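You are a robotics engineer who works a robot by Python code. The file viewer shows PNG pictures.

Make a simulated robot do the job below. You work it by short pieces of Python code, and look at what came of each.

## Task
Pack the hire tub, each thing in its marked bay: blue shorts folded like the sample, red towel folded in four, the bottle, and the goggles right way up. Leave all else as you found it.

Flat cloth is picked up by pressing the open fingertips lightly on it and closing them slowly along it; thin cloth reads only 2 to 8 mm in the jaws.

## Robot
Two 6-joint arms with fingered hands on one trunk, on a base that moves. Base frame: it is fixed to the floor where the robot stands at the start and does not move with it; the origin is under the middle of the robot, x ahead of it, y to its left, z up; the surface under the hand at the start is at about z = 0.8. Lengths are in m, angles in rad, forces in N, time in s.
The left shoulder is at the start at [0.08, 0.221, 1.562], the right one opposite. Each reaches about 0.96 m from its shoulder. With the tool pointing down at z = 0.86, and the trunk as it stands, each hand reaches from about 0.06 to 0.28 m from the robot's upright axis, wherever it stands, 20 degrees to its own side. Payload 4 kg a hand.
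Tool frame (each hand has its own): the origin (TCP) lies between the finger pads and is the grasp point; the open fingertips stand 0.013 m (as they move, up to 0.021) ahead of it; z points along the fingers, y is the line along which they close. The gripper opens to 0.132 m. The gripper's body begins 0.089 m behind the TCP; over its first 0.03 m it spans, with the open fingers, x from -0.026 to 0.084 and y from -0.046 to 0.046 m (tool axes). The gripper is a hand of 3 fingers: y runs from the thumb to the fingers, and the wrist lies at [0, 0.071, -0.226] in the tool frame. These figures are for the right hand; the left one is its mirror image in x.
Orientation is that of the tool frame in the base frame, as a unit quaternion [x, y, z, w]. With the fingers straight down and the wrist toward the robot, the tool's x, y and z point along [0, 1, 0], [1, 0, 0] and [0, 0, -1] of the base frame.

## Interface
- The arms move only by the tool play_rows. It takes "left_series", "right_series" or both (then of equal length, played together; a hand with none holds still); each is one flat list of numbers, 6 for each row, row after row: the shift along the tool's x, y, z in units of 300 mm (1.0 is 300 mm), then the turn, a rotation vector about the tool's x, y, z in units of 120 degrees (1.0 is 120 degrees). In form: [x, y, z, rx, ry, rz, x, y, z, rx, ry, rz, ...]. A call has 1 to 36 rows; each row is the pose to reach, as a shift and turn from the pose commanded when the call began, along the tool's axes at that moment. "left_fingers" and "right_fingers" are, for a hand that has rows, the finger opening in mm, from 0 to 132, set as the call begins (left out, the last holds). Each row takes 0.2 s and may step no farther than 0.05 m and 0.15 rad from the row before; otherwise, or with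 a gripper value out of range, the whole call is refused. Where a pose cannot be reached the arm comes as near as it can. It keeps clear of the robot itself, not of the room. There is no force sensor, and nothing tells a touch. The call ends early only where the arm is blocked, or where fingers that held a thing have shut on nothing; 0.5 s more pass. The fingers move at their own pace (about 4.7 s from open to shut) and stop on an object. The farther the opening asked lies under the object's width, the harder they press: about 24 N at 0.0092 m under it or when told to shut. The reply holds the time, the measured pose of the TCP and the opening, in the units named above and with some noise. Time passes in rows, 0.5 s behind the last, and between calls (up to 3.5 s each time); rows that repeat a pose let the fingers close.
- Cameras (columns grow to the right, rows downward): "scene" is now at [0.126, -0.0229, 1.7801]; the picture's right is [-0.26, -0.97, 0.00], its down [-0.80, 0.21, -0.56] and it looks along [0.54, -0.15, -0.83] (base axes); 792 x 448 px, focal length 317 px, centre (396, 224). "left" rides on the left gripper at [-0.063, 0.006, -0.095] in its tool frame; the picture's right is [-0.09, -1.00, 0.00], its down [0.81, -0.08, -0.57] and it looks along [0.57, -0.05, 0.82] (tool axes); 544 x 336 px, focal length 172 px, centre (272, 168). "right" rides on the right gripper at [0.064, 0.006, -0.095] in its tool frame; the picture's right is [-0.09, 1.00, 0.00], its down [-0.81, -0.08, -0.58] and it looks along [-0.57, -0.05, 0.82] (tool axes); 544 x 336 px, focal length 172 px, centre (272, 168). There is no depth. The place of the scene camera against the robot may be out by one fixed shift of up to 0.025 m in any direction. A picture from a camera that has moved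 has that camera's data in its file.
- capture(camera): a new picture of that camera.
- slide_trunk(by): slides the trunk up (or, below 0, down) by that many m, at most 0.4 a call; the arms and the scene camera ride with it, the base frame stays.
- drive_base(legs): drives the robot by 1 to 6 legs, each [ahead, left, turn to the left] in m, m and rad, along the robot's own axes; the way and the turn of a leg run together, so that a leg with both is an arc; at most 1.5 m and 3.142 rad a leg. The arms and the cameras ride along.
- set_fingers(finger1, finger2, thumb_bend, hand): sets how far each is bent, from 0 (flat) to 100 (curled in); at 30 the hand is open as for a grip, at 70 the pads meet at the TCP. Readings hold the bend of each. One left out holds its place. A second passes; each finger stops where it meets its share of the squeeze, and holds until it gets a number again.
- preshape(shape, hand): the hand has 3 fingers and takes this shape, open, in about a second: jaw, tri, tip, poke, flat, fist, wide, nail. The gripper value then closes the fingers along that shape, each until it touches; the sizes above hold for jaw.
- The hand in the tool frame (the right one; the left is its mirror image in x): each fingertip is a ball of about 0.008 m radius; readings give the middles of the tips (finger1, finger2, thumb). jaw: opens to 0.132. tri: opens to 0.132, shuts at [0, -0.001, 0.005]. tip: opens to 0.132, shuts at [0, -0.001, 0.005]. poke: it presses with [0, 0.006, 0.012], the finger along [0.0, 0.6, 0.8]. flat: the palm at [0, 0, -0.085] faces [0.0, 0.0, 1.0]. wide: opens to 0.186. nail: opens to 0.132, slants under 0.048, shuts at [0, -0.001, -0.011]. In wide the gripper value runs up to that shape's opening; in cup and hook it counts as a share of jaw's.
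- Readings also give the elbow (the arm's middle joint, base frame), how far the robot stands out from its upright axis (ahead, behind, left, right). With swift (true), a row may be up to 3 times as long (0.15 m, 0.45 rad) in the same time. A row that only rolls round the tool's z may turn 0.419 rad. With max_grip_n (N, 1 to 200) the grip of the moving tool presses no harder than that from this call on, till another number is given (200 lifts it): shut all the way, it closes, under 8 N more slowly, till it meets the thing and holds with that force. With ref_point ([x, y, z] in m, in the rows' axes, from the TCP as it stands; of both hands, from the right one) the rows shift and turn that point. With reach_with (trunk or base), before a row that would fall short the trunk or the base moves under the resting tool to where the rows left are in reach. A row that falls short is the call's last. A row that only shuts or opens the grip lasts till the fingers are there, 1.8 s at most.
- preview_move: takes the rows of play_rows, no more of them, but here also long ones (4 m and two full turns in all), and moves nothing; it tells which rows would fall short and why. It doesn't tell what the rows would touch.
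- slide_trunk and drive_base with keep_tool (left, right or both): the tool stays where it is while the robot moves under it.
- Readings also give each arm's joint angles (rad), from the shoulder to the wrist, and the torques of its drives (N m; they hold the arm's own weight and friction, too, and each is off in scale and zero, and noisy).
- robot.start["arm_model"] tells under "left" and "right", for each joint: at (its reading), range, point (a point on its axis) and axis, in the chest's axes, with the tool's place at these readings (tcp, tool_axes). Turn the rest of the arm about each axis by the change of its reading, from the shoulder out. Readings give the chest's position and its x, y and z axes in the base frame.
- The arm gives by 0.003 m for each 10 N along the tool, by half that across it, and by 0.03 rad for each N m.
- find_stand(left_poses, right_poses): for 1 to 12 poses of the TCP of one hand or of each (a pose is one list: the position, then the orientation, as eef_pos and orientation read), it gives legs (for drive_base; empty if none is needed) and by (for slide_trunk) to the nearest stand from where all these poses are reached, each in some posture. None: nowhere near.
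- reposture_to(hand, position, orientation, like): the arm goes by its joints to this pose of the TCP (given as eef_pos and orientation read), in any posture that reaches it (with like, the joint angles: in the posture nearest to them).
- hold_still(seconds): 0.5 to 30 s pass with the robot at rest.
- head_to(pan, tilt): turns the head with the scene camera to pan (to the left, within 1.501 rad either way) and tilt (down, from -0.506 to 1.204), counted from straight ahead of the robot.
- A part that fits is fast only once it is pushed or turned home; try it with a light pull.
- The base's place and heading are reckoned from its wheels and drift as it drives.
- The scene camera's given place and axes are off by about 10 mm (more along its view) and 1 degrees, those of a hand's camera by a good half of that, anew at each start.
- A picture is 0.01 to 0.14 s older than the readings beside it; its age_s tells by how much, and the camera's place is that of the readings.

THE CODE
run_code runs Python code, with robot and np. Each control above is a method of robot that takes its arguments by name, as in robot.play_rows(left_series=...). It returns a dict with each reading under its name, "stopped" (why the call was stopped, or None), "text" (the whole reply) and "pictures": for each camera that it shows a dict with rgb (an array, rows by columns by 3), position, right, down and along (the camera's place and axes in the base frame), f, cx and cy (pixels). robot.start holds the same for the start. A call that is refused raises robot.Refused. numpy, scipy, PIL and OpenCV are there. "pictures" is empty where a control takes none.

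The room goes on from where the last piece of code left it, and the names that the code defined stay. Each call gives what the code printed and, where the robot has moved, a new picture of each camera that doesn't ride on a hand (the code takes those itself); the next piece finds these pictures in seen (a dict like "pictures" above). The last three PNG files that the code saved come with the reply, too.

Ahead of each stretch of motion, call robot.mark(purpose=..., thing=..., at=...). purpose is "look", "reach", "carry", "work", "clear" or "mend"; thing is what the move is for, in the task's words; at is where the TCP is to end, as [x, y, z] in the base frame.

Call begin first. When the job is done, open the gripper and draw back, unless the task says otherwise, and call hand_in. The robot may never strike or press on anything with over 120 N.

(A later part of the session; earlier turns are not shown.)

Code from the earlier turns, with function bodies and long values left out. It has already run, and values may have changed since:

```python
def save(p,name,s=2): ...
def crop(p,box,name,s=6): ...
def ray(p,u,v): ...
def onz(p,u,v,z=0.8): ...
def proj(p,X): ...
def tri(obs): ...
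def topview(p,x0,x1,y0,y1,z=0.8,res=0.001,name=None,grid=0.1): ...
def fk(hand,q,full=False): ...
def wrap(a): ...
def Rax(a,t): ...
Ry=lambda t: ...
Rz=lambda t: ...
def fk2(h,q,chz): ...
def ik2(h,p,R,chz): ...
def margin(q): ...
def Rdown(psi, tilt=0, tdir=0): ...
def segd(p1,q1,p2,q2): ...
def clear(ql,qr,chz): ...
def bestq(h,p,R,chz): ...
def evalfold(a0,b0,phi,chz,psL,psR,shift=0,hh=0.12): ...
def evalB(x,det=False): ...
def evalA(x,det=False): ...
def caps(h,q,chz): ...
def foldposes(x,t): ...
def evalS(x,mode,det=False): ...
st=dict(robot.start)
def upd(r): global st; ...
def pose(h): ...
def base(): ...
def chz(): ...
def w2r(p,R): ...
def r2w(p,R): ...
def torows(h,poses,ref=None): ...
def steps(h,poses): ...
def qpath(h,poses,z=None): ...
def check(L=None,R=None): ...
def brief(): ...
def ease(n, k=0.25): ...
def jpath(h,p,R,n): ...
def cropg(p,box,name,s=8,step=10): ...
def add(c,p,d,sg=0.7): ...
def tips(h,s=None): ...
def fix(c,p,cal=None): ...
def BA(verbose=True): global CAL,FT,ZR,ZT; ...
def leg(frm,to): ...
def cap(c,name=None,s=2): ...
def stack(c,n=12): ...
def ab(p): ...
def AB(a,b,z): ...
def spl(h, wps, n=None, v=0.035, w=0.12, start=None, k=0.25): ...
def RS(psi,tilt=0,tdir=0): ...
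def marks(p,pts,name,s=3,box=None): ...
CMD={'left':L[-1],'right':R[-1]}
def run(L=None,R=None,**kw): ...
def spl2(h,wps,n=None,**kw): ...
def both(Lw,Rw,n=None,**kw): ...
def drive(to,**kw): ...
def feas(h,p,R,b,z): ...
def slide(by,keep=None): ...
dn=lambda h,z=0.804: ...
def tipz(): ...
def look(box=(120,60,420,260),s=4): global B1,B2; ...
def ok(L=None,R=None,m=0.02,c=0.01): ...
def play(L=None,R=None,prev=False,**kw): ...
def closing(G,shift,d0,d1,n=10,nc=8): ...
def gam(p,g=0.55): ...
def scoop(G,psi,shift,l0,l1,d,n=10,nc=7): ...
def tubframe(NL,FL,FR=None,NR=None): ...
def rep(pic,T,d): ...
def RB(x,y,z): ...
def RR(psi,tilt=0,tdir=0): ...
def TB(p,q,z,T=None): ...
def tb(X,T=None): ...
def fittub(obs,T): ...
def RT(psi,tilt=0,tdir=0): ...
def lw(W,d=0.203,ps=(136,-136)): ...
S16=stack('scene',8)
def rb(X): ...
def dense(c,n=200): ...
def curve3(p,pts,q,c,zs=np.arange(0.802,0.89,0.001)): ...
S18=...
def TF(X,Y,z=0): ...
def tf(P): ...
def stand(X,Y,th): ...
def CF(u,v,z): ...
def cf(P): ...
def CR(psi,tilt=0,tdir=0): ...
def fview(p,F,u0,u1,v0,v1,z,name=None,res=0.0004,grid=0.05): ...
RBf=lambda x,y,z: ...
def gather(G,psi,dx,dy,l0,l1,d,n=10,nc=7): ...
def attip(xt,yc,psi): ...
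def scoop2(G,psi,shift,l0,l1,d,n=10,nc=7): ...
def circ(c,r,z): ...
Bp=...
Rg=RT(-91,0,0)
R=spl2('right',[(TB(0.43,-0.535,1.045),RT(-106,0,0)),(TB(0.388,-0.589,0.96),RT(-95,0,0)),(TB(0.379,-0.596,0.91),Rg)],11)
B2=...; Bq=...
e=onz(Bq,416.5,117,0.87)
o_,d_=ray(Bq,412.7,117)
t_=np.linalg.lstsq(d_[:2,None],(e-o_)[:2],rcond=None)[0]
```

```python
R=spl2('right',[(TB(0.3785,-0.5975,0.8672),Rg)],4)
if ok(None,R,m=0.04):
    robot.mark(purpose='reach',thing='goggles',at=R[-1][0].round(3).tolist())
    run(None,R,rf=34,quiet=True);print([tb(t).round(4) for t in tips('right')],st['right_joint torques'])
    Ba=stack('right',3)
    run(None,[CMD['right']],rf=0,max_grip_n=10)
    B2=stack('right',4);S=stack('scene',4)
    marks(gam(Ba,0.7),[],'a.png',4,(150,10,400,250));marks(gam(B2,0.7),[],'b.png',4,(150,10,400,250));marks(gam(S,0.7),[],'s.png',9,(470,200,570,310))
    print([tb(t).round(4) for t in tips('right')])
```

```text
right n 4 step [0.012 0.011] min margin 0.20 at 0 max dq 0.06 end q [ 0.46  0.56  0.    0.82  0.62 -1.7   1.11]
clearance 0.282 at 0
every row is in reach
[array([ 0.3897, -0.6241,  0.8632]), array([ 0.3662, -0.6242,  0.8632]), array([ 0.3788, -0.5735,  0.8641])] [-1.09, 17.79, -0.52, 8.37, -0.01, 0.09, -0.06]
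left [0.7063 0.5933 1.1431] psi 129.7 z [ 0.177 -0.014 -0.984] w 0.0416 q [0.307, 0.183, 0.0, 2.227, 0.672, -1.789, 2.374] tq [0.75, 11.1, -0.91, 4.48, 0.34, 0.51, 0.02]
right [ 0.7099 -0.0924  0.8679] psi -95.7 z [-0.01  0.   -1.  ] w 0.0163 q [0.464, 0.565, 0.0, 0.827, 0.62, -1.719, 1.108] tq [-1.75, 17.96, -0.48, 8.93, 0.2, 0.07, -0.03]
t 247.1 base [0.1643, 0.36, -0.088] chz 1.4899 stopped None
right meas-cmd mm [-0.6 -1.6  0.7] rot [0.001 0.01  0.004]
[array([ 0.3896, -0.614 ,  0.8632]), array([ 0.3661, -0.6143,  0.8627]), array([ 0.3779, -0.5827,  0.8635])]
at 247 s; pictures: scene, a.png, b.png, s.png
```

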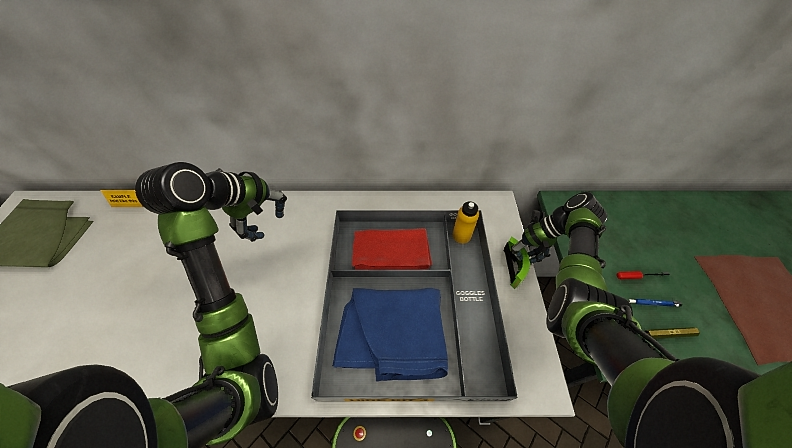

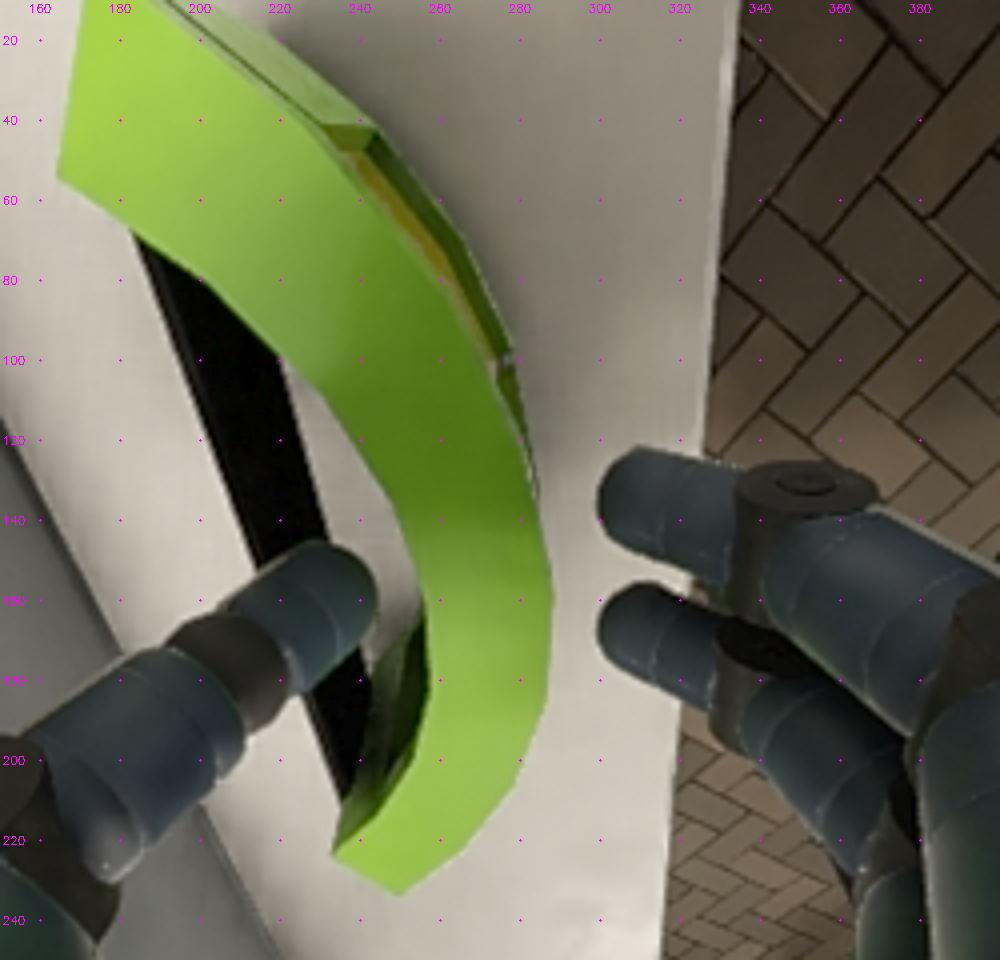

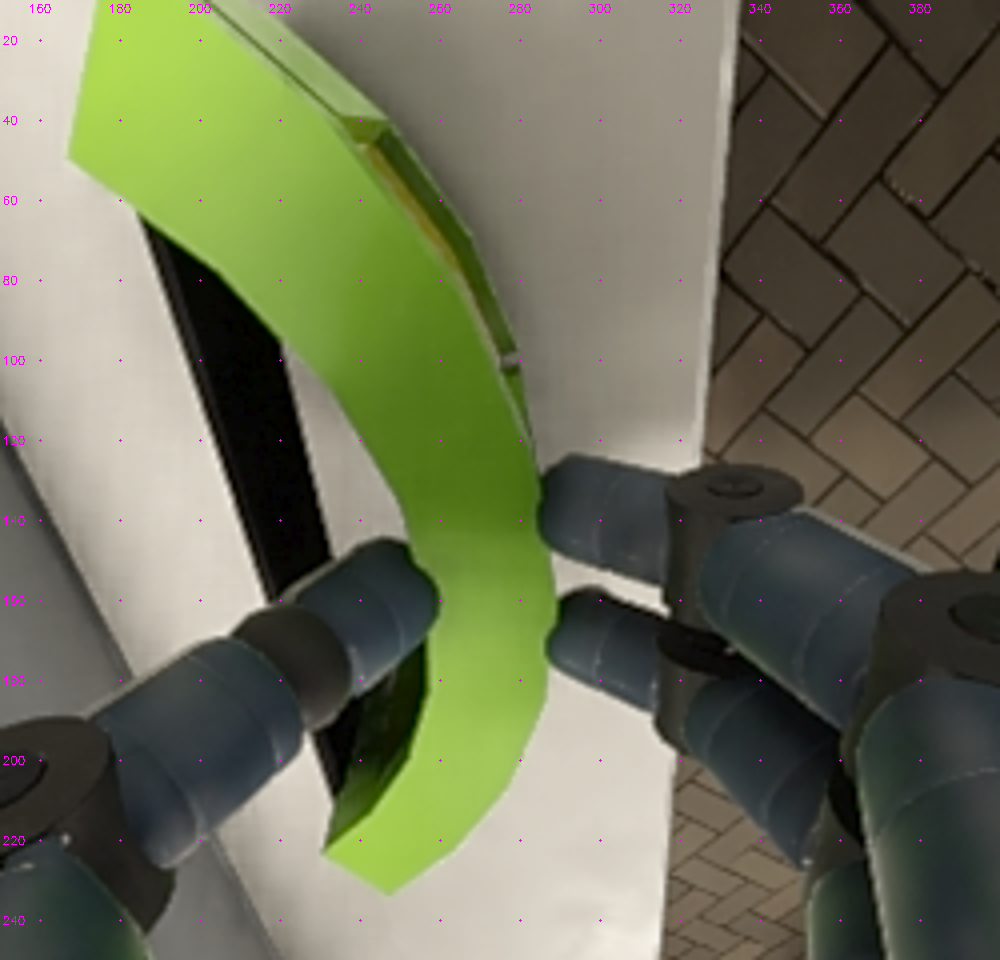

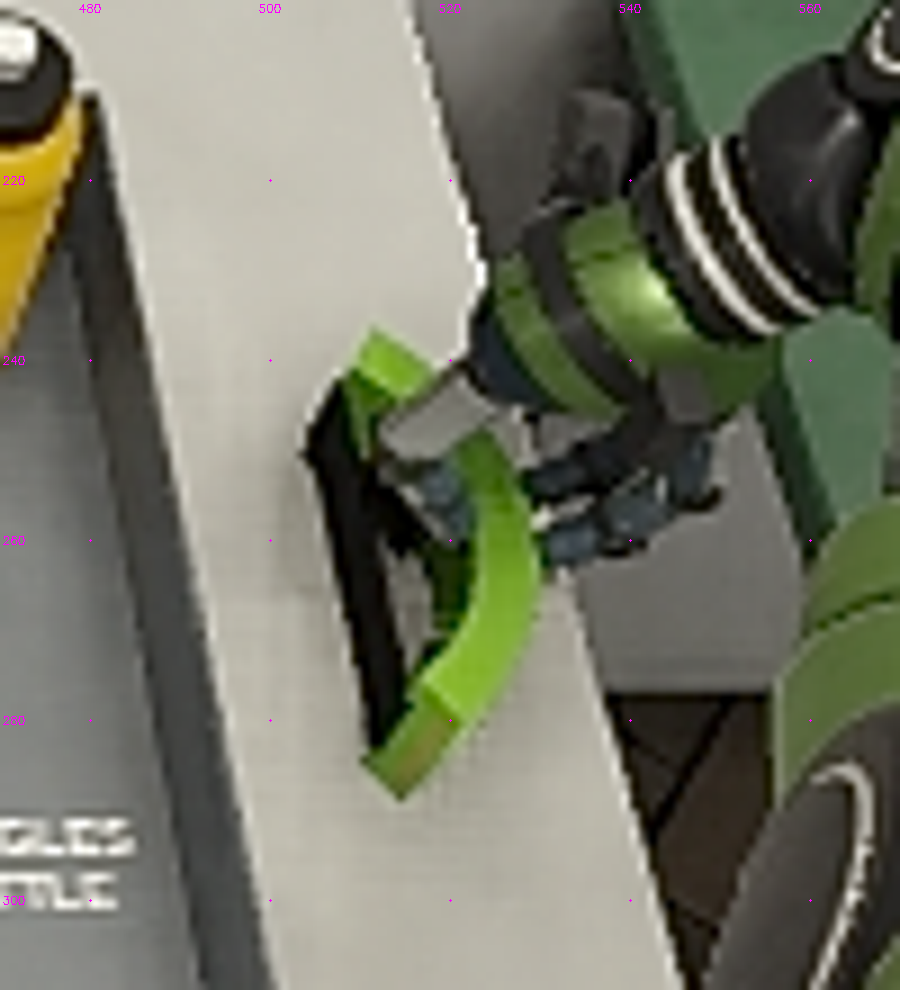

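```python
R=spl2('right',[(TB(0.376,-0.595,0.935),Rg)],5)
if ok(None,R,m=0.04):
    robot.mark(purpose='carry',thing='goggles',at=TB(0.28,-0.442,0.872).round(3).tolist())
    run(None,R)
    B2=stack('right',4);S=stack('scene',6);B1=stack('left',8)
    marks(gam(B2,0.7),[],'b.png',4,(150,10,400,250));marks(gam(S,0.7),[],'s.png',9,(470,190,570,300));marks(gam(B1,0.7),[],'a.png',3,(200,100,544,336))
```

```text
right n 5 step [0.016 0.011] min margin 0.11 at 4 max dq 0.08 end q [ 0.46  0.51  0.    1.12  0.66 -1.89  1.25]
clearance 0.282 at 0
every row is in reach
left [0.7063 0.5934 1.1431] psi 129.7 z [ 0.177 -0.014 -0.984] w 0.0416 q [0.307, 0.183, 0.0, 2.227, 0.672, -1.789, 2.374] tq [0.68, 11.25, -0.86, 4.24, 0.36, 0.51, -0.02]
right [ 0.7076 -0.0891  0.9364] psi -95.7 z [-0.01  -0.001 -1.   ] w 0.0161 q [0.461, 0.506, 0.0, 1.129, 0.656, -1.911, 1.258] tq [-0.64, 17.88, -0.15, 8.41, 0.27, 0.01, -0.02]
t 248.5 base [0.1643, 0.36, -0.088] chz 1.4899 stopped None
right meas-cmd mm [-0.6 -1.   1.4] rot [-0.001  0.01   0.004]
at 248 s; pictures: scene, b.png, s.png, a.png
```

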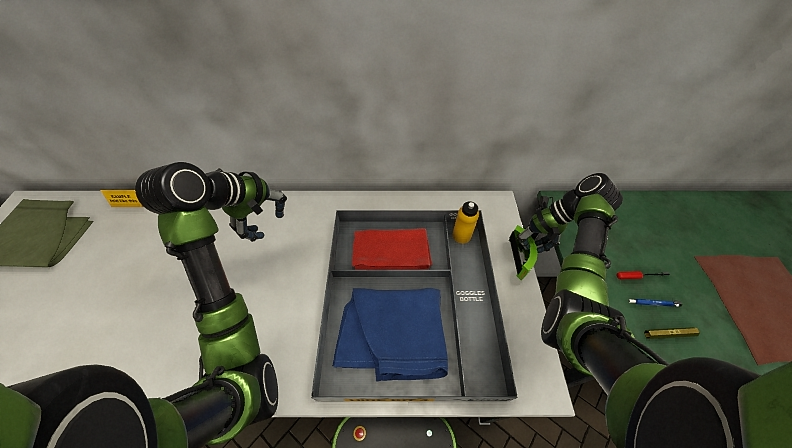

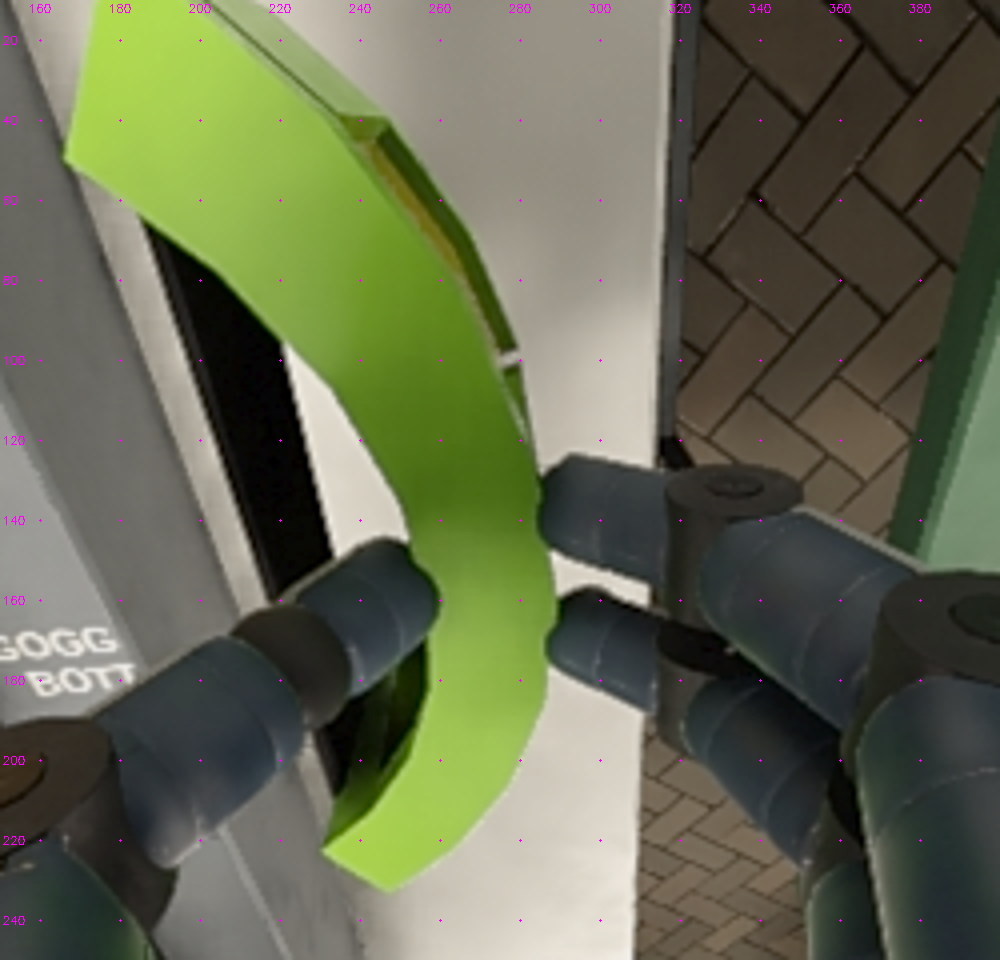

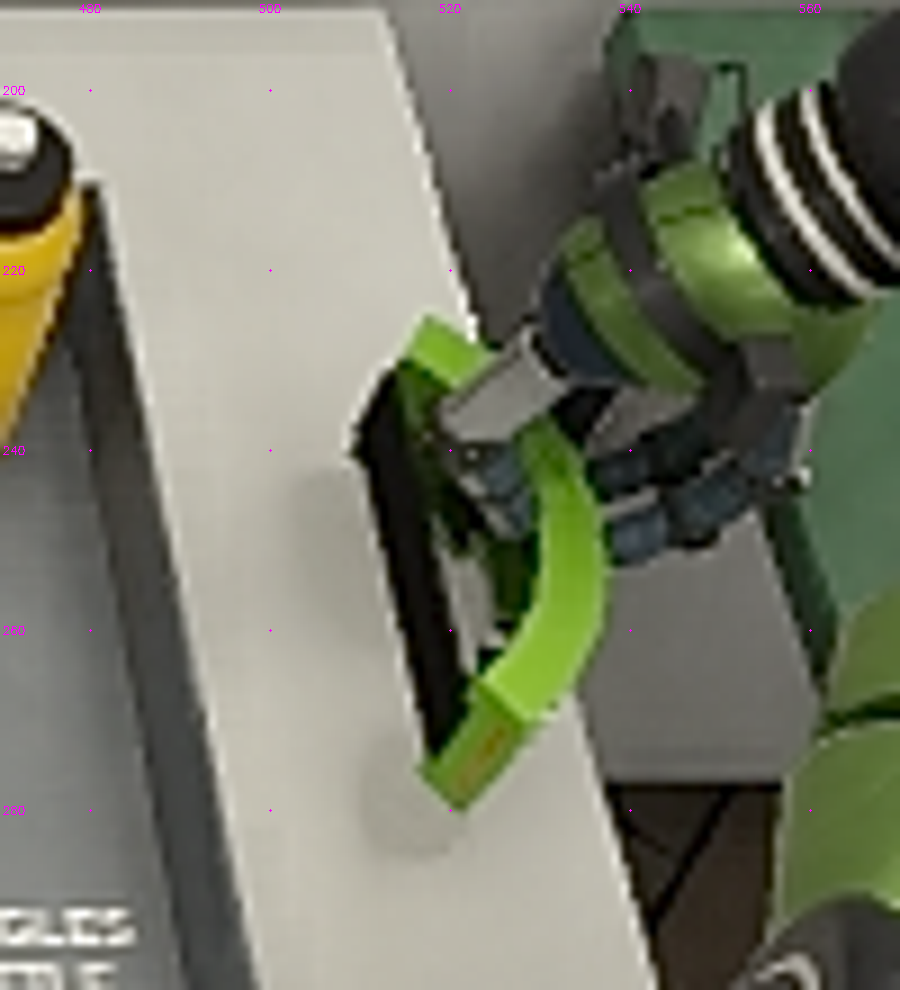

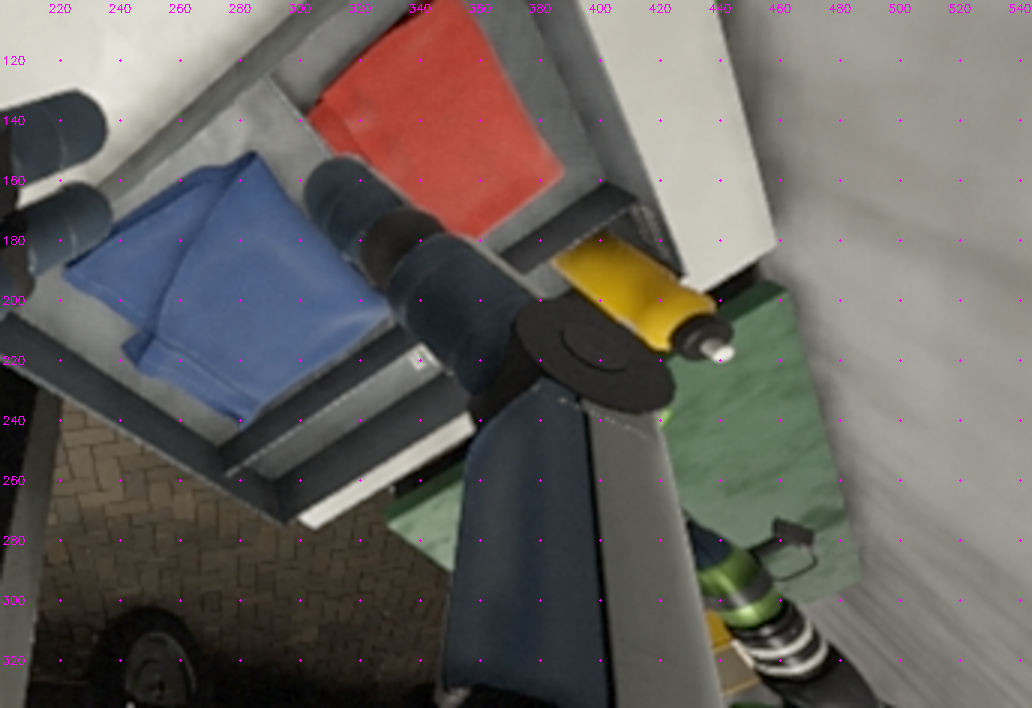

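```python
R=spl2('right',[(TB(0.358,-0.565,0.951),Rg),(TB(0.297,-0.465,0.951),Rg),(TB(0.28,-0.443,0.925),Rg),(TB(0.28,-0.443,0.8715),Rg)],16,k=0.35)
if ok(None,R,m=0.03):
    run(None,R)
    B2=stack('right',4);S=stack('scene',6)
    marks(gam(B2,0.7),[],'b.png',4,(130,10,400,250));marks(gam(S,0.7),[],'s.png',7,(420,190,560,340))
    print([tb(t).round(4) for t in tips('right')])
```

```text
right n 16 step [0.022 0.011] min margin 0.05 at 4 max dq 0.07 end q [ 0.24  0.09  0.    1.52  0.69 -1.75  1.43]
clearance 0.282 at 0
every row is in reach
left [0.7064 0.5939 1.1429] psi 129.7 z [ 0.177 -0.014 -0.984] w 0.0416 q [0.307, 0.183, 0.0, 2.225, 0.672, -1.787, 2.374] tq [0.75, 11.16, -0.89, 4.31, 0.33, 0.49, 0.01]
right [0.6245 0.0707 0.8733] psi -95.7 z [-0.01  0.   -1.  ] w 0.0161 q [0.236, 0.091, 0.0, 1.532, 0.689, -1.765, 1.435] tq [-1.32, 11.29, -0.25, 8.57, 0.25, 0.22, -0.07]
t 252.1 base [0.1643, 0.36, -0.088] chz 1.4899 stopped None
right meas-cmd mm [-1.2 -1.   1.8] rot [0.001 0.01  0.004]
[array([ 0.2905, -0.4589,  0.8686]), array([ 0.2669, -0.4592,  0.8681]), array([ 0.2788, -0.4276,  0.8689])]
at 252 s; pictures: scene, b.png, s.png
```

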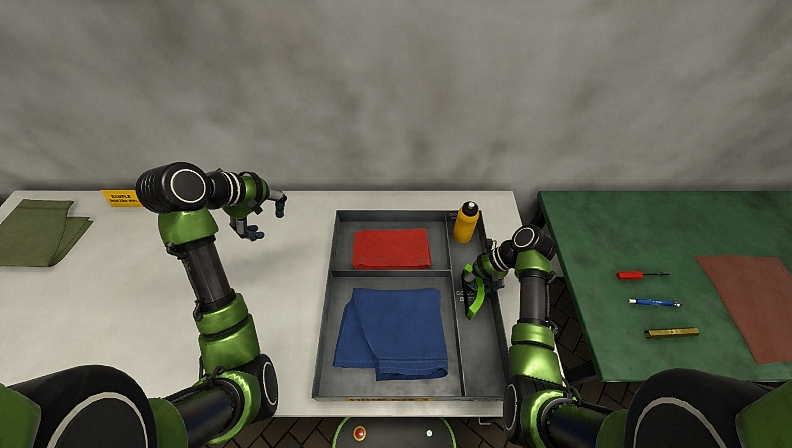

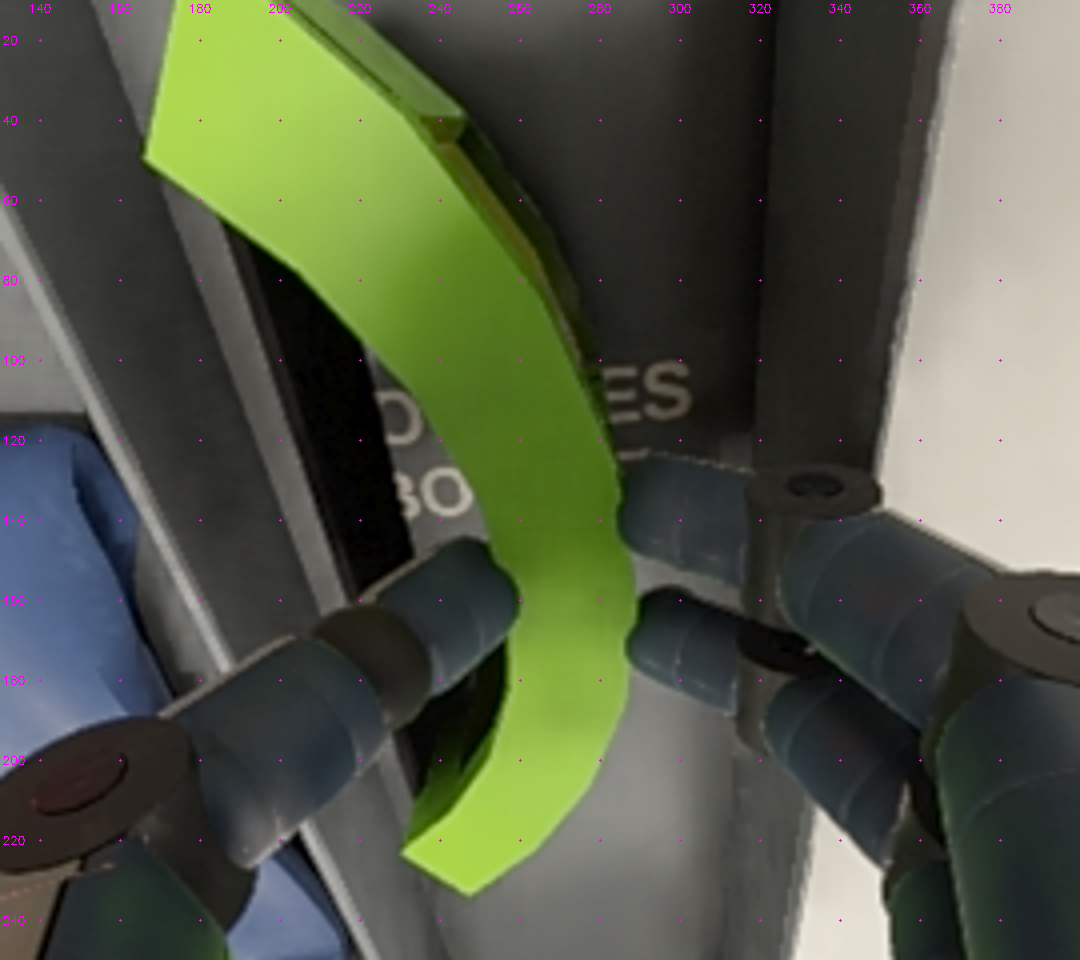

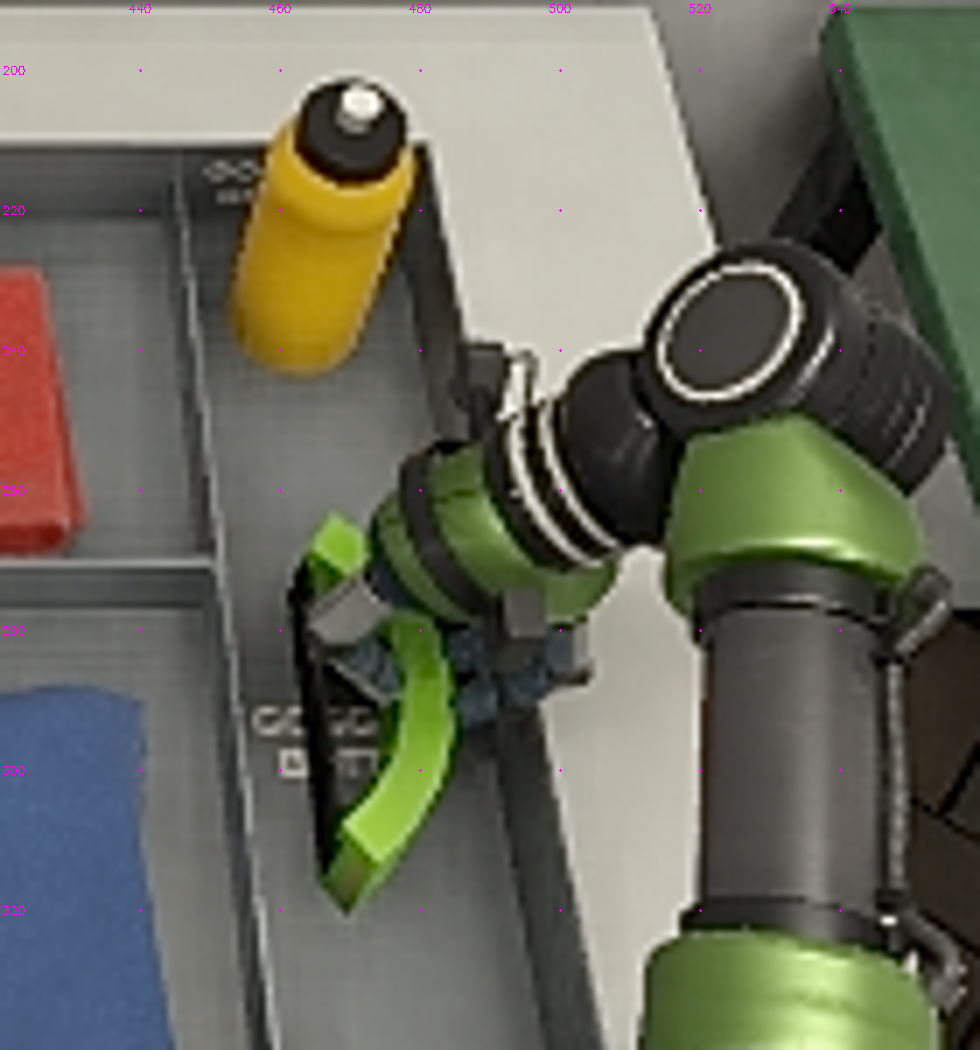

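```python
R=[(TB(0.28,-0.443,0.8700),Rg)]
run(None,R,quiet=True);print(tb(pose('right')[0]).round(4),st['right_joint torques'])
robot.mark(purpose='clear',thing='goggles',at=RB(0.46,-0.40,1.14).round(3).tolist())
R=[CMD['right']]*2+spl2('right',[(TB(0.28,-0.443,0.925),Rg)],4)
if ok(None,R,m=0.03):
    run(None,R,rf=32)
    B2=stack('right',4);S=stack('scene',4)
    marks(gam(B2,0.7),[],'b.png',4,(130,10,400,250));marks(gam(S,0.7),[],'s.png',7,(420,190,560,340))
```

```text
[ 0.2789 -0.4441  0.8727] [-1.5, 10.7, -1.01, 8.53, 0.16, 0.3, -0.09]
right n 6 step [0.016 0.011] min margin 0.14 at 5 max dq 0.05 end q [ 0.24  0.09  0.    1.68  0.71 -1.87  1.53]
clearance 0.282 at 0
every row is in reach
left [0.7063 0.5939 1.1429] psi 129.7 z [ 0.177 -0.014 -0.984] w 0.0416 q [0.307, 0.183, 0.0, 2.225, 0.672, -1.787, 2.374] tq [0.65, 11.46, -1.04, 4.16, 0.34, 0.52, -0.01]
right [0.6242 0.0705 0.9272] psi -95.7 z [-0.01  0.   -1.  ] w 0.0316 q [0.237, 0.093, 0.0, 1.686, 0.716, -1.883, 1.538] tq [-0.99, 10.53, -0.57, 8.34, 0.15, 0.27, 0.0]
t 255.1 base [0.1643, 0.36, -0.088] chz 1.4899 stopped None
right meas-cmd mm [-1.5 -1.2  2.2] rot [0.001 0.01  0.004]
at 255 s; pictures: scene, b.png, s.png
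```

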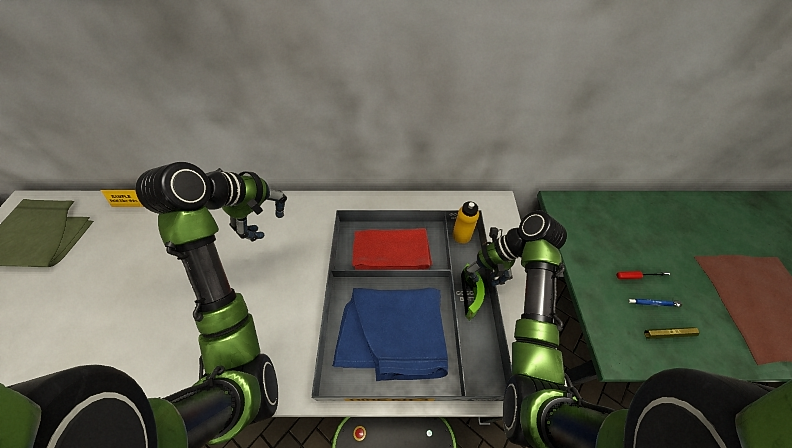

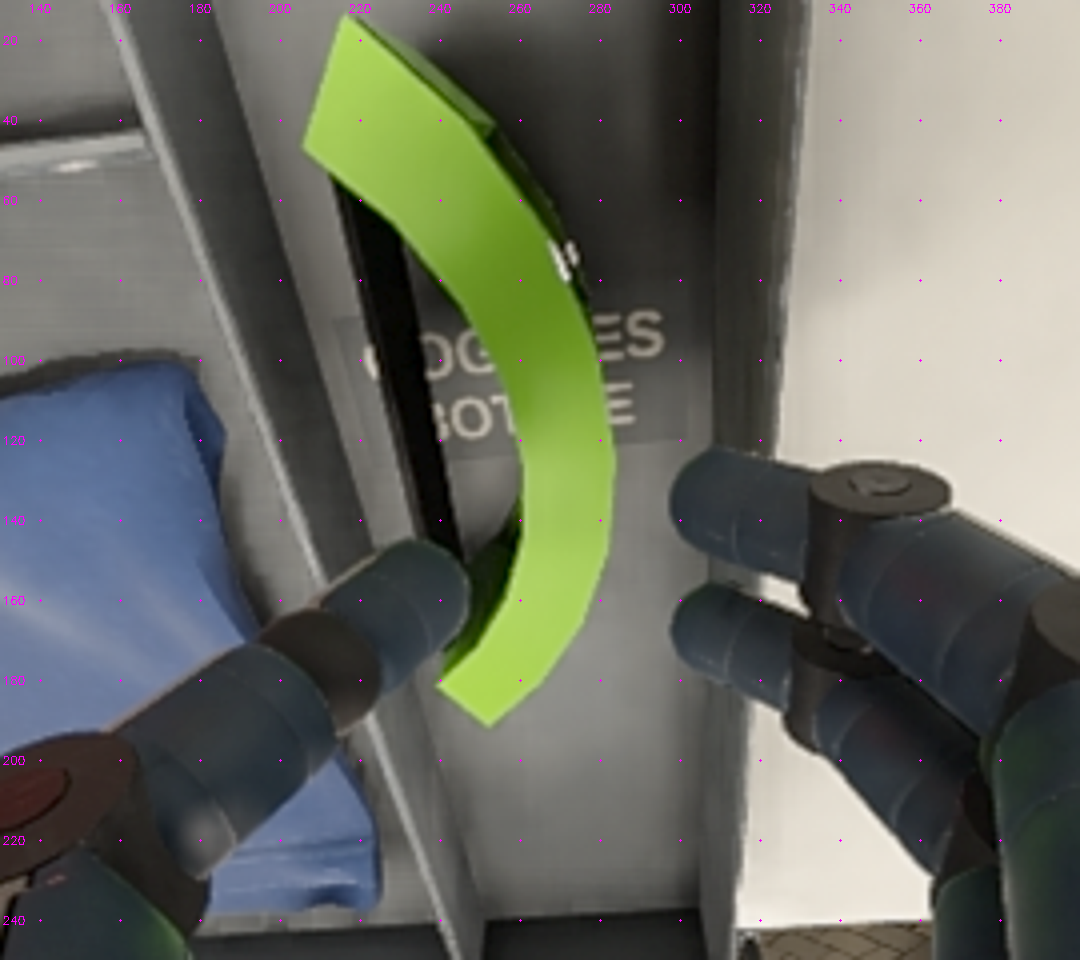

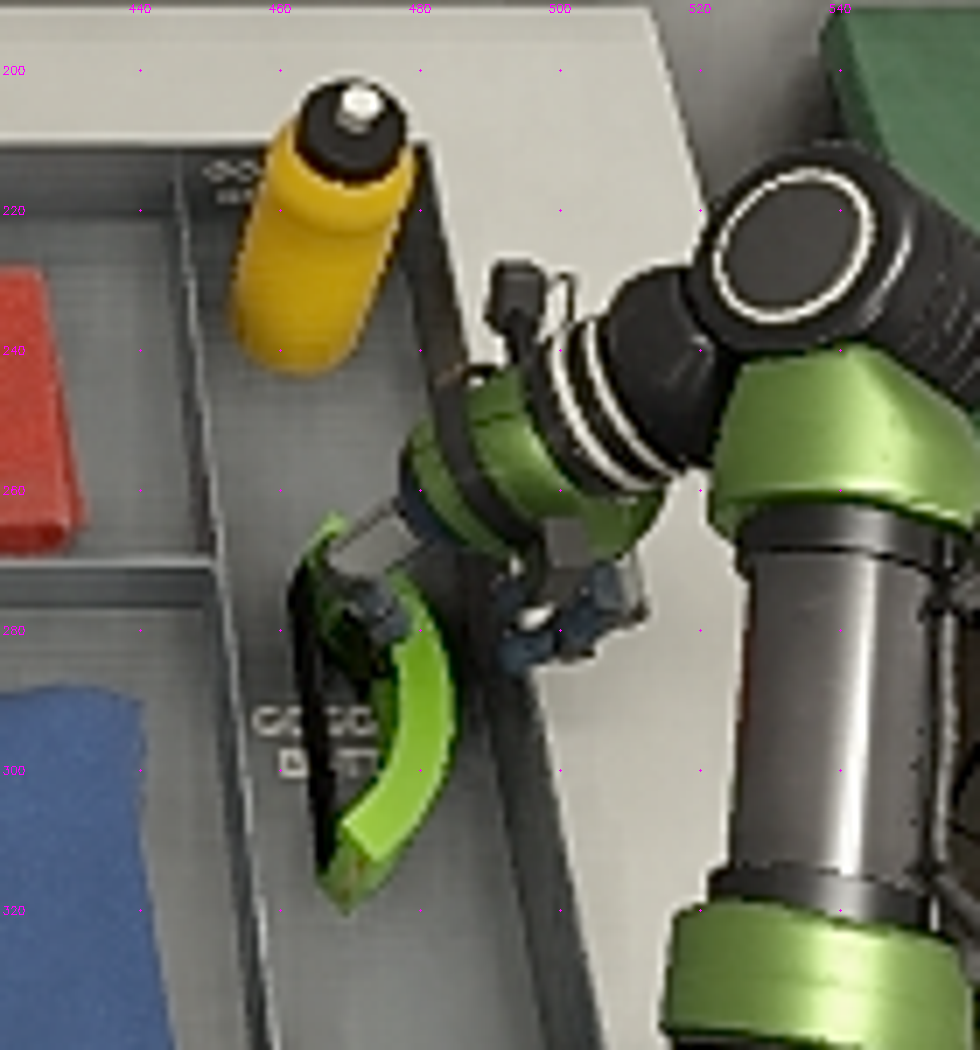

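```python
R=spl2('right',[(RB(0.487,-0.28,1.0),RR(-108,6,0)),(RB(0.50,-0.38,1.13),RR(-140,14,0))])
if ok(None,R,m=0.03):
    robot.mark(purpose='clear',thing='goggles',at=R[-1][0].round(3).tolist())
    run(None,R,rf=80)
    S=stack('scene',12);B2=stack('right',8);B1=stack('left',8)
    fview(gam(S,0.7),TB,-0.04,0.62,-0.56,0.06,0.815,'s.png',res=0.0006,grid=0.1)
    marks(gam(B2,0.7),[],'b.png',3)
    samp=topview(gam(S18,0.7),0.7,1.3,1.2,1.9,z=0.81,res=0.0006) if 0 else None
    fview(gam(S16,0.7),lambda x,y,z:TF(x,y,z),0.2,0.8,-0.25,0.35,0.812,'a.png',res=0.0006,grid=0.1)
```

```text
right n 10 step [0.031 0.104] min margin 0.15 at 0 max dq 0.08 end q [ 0.58  0.17  0.    2.17  0.81 -1.77  2.21]
clearance 0.282 at 0
every row is in reach
left [0.7062 0.5937 1.143 ] psi 129.7 z [ 0.177 -0.014 -0.984] w 0.0416 q [0.307, 0.183, 0.0, 2.225, 0.672, -1.787, 2.374] tq [0.7, 11.16, -1.01, 4.27, 0.32, 0.49, -0.01]
right [ 0.6303 -0.0638  1.1324] psi -144.1 z [ 0.23  -0.019 -0.973] w 0.0799 q [0.579, 0.183, 0.0, 2.162, 0.812, -1.785, 2.218] tq [-1.68, 10.72, -0.58, 7.73, -0.07, 0.87, -0.16]
t 257.8 base [0.1643, 0.36, -0.088] chz 1.4899 stopped None
right meas-cmd mm [ 1.3 -1.3  2.4] rot [0.002 0.012 0.003]
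at 258 s; pictures: scene, s.png, b.png, a.png
```

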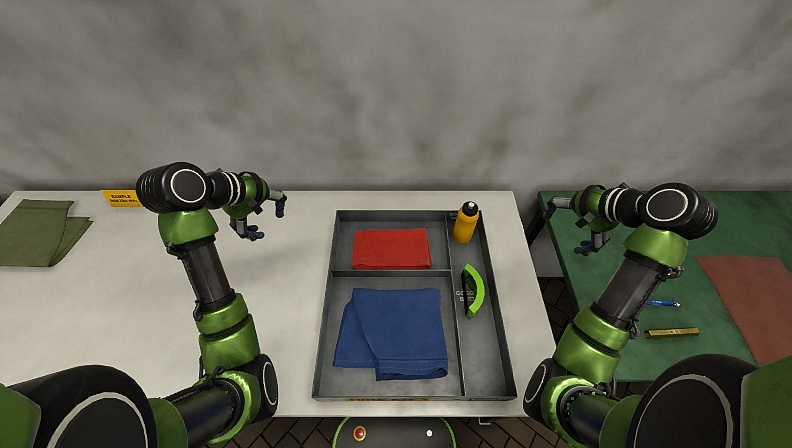

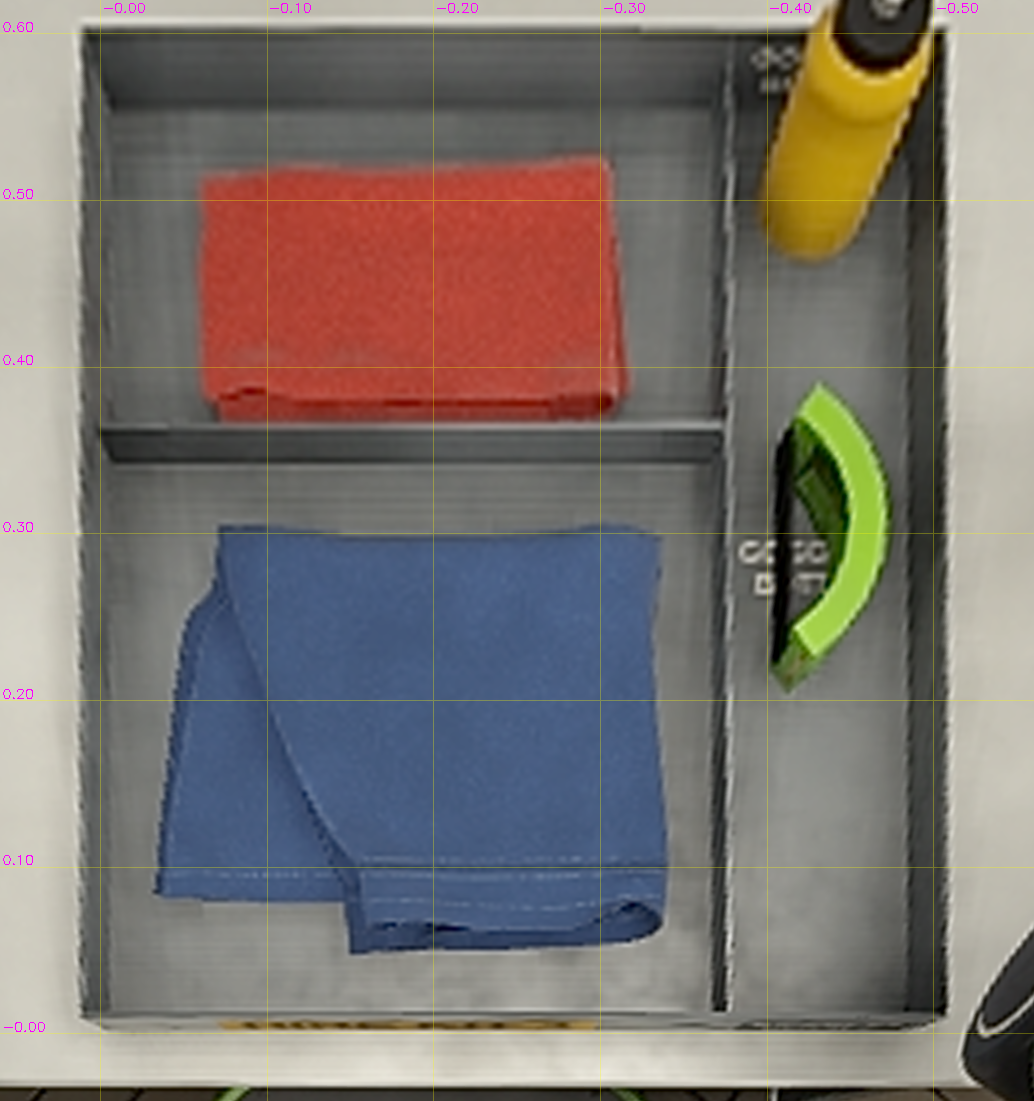

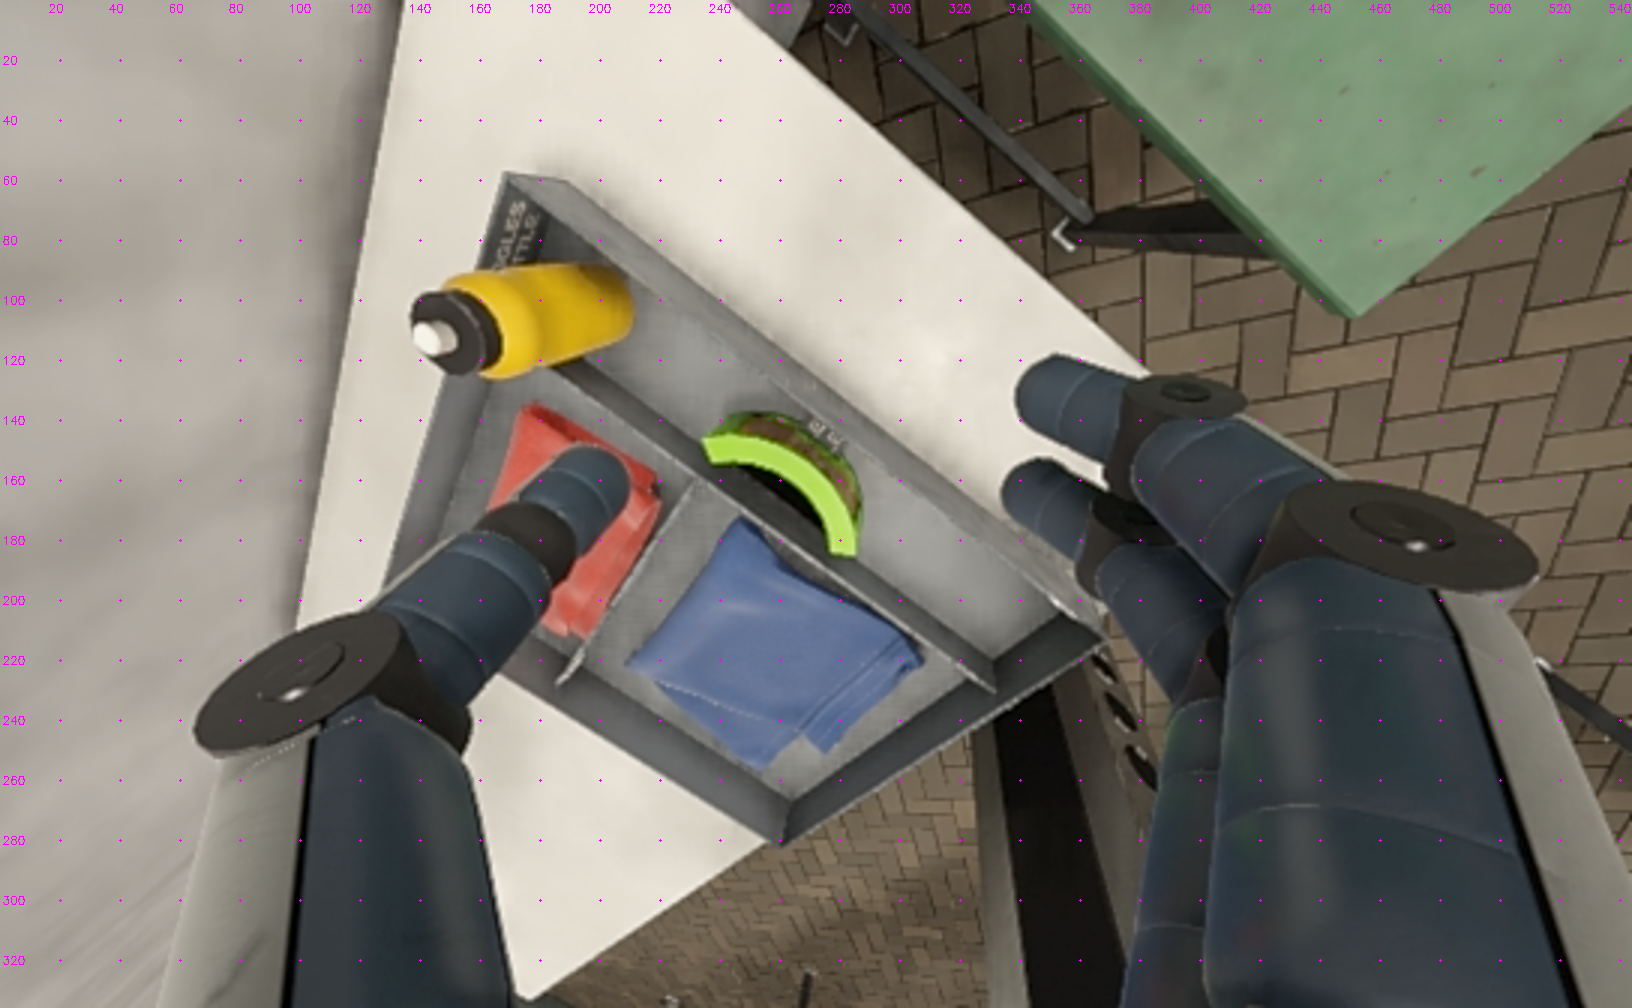

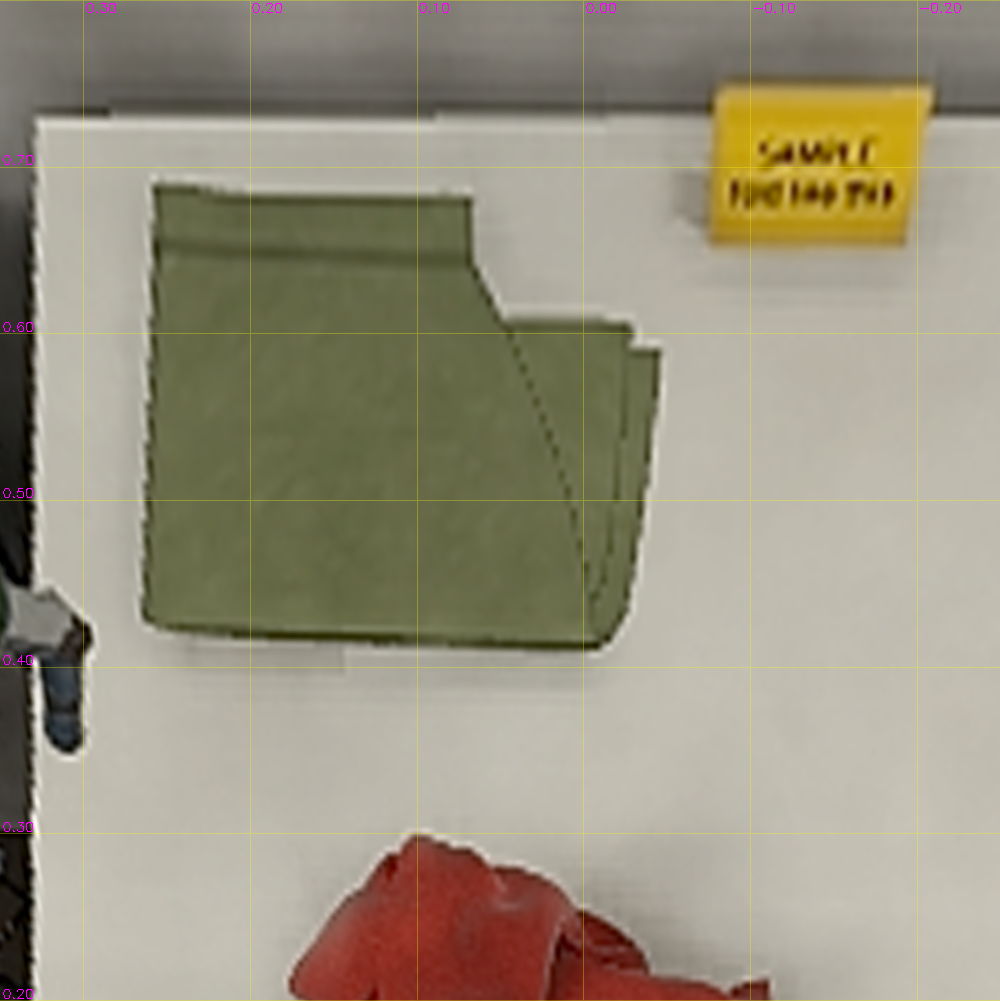

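Request:
hand_in()

```text
Handed in.
```

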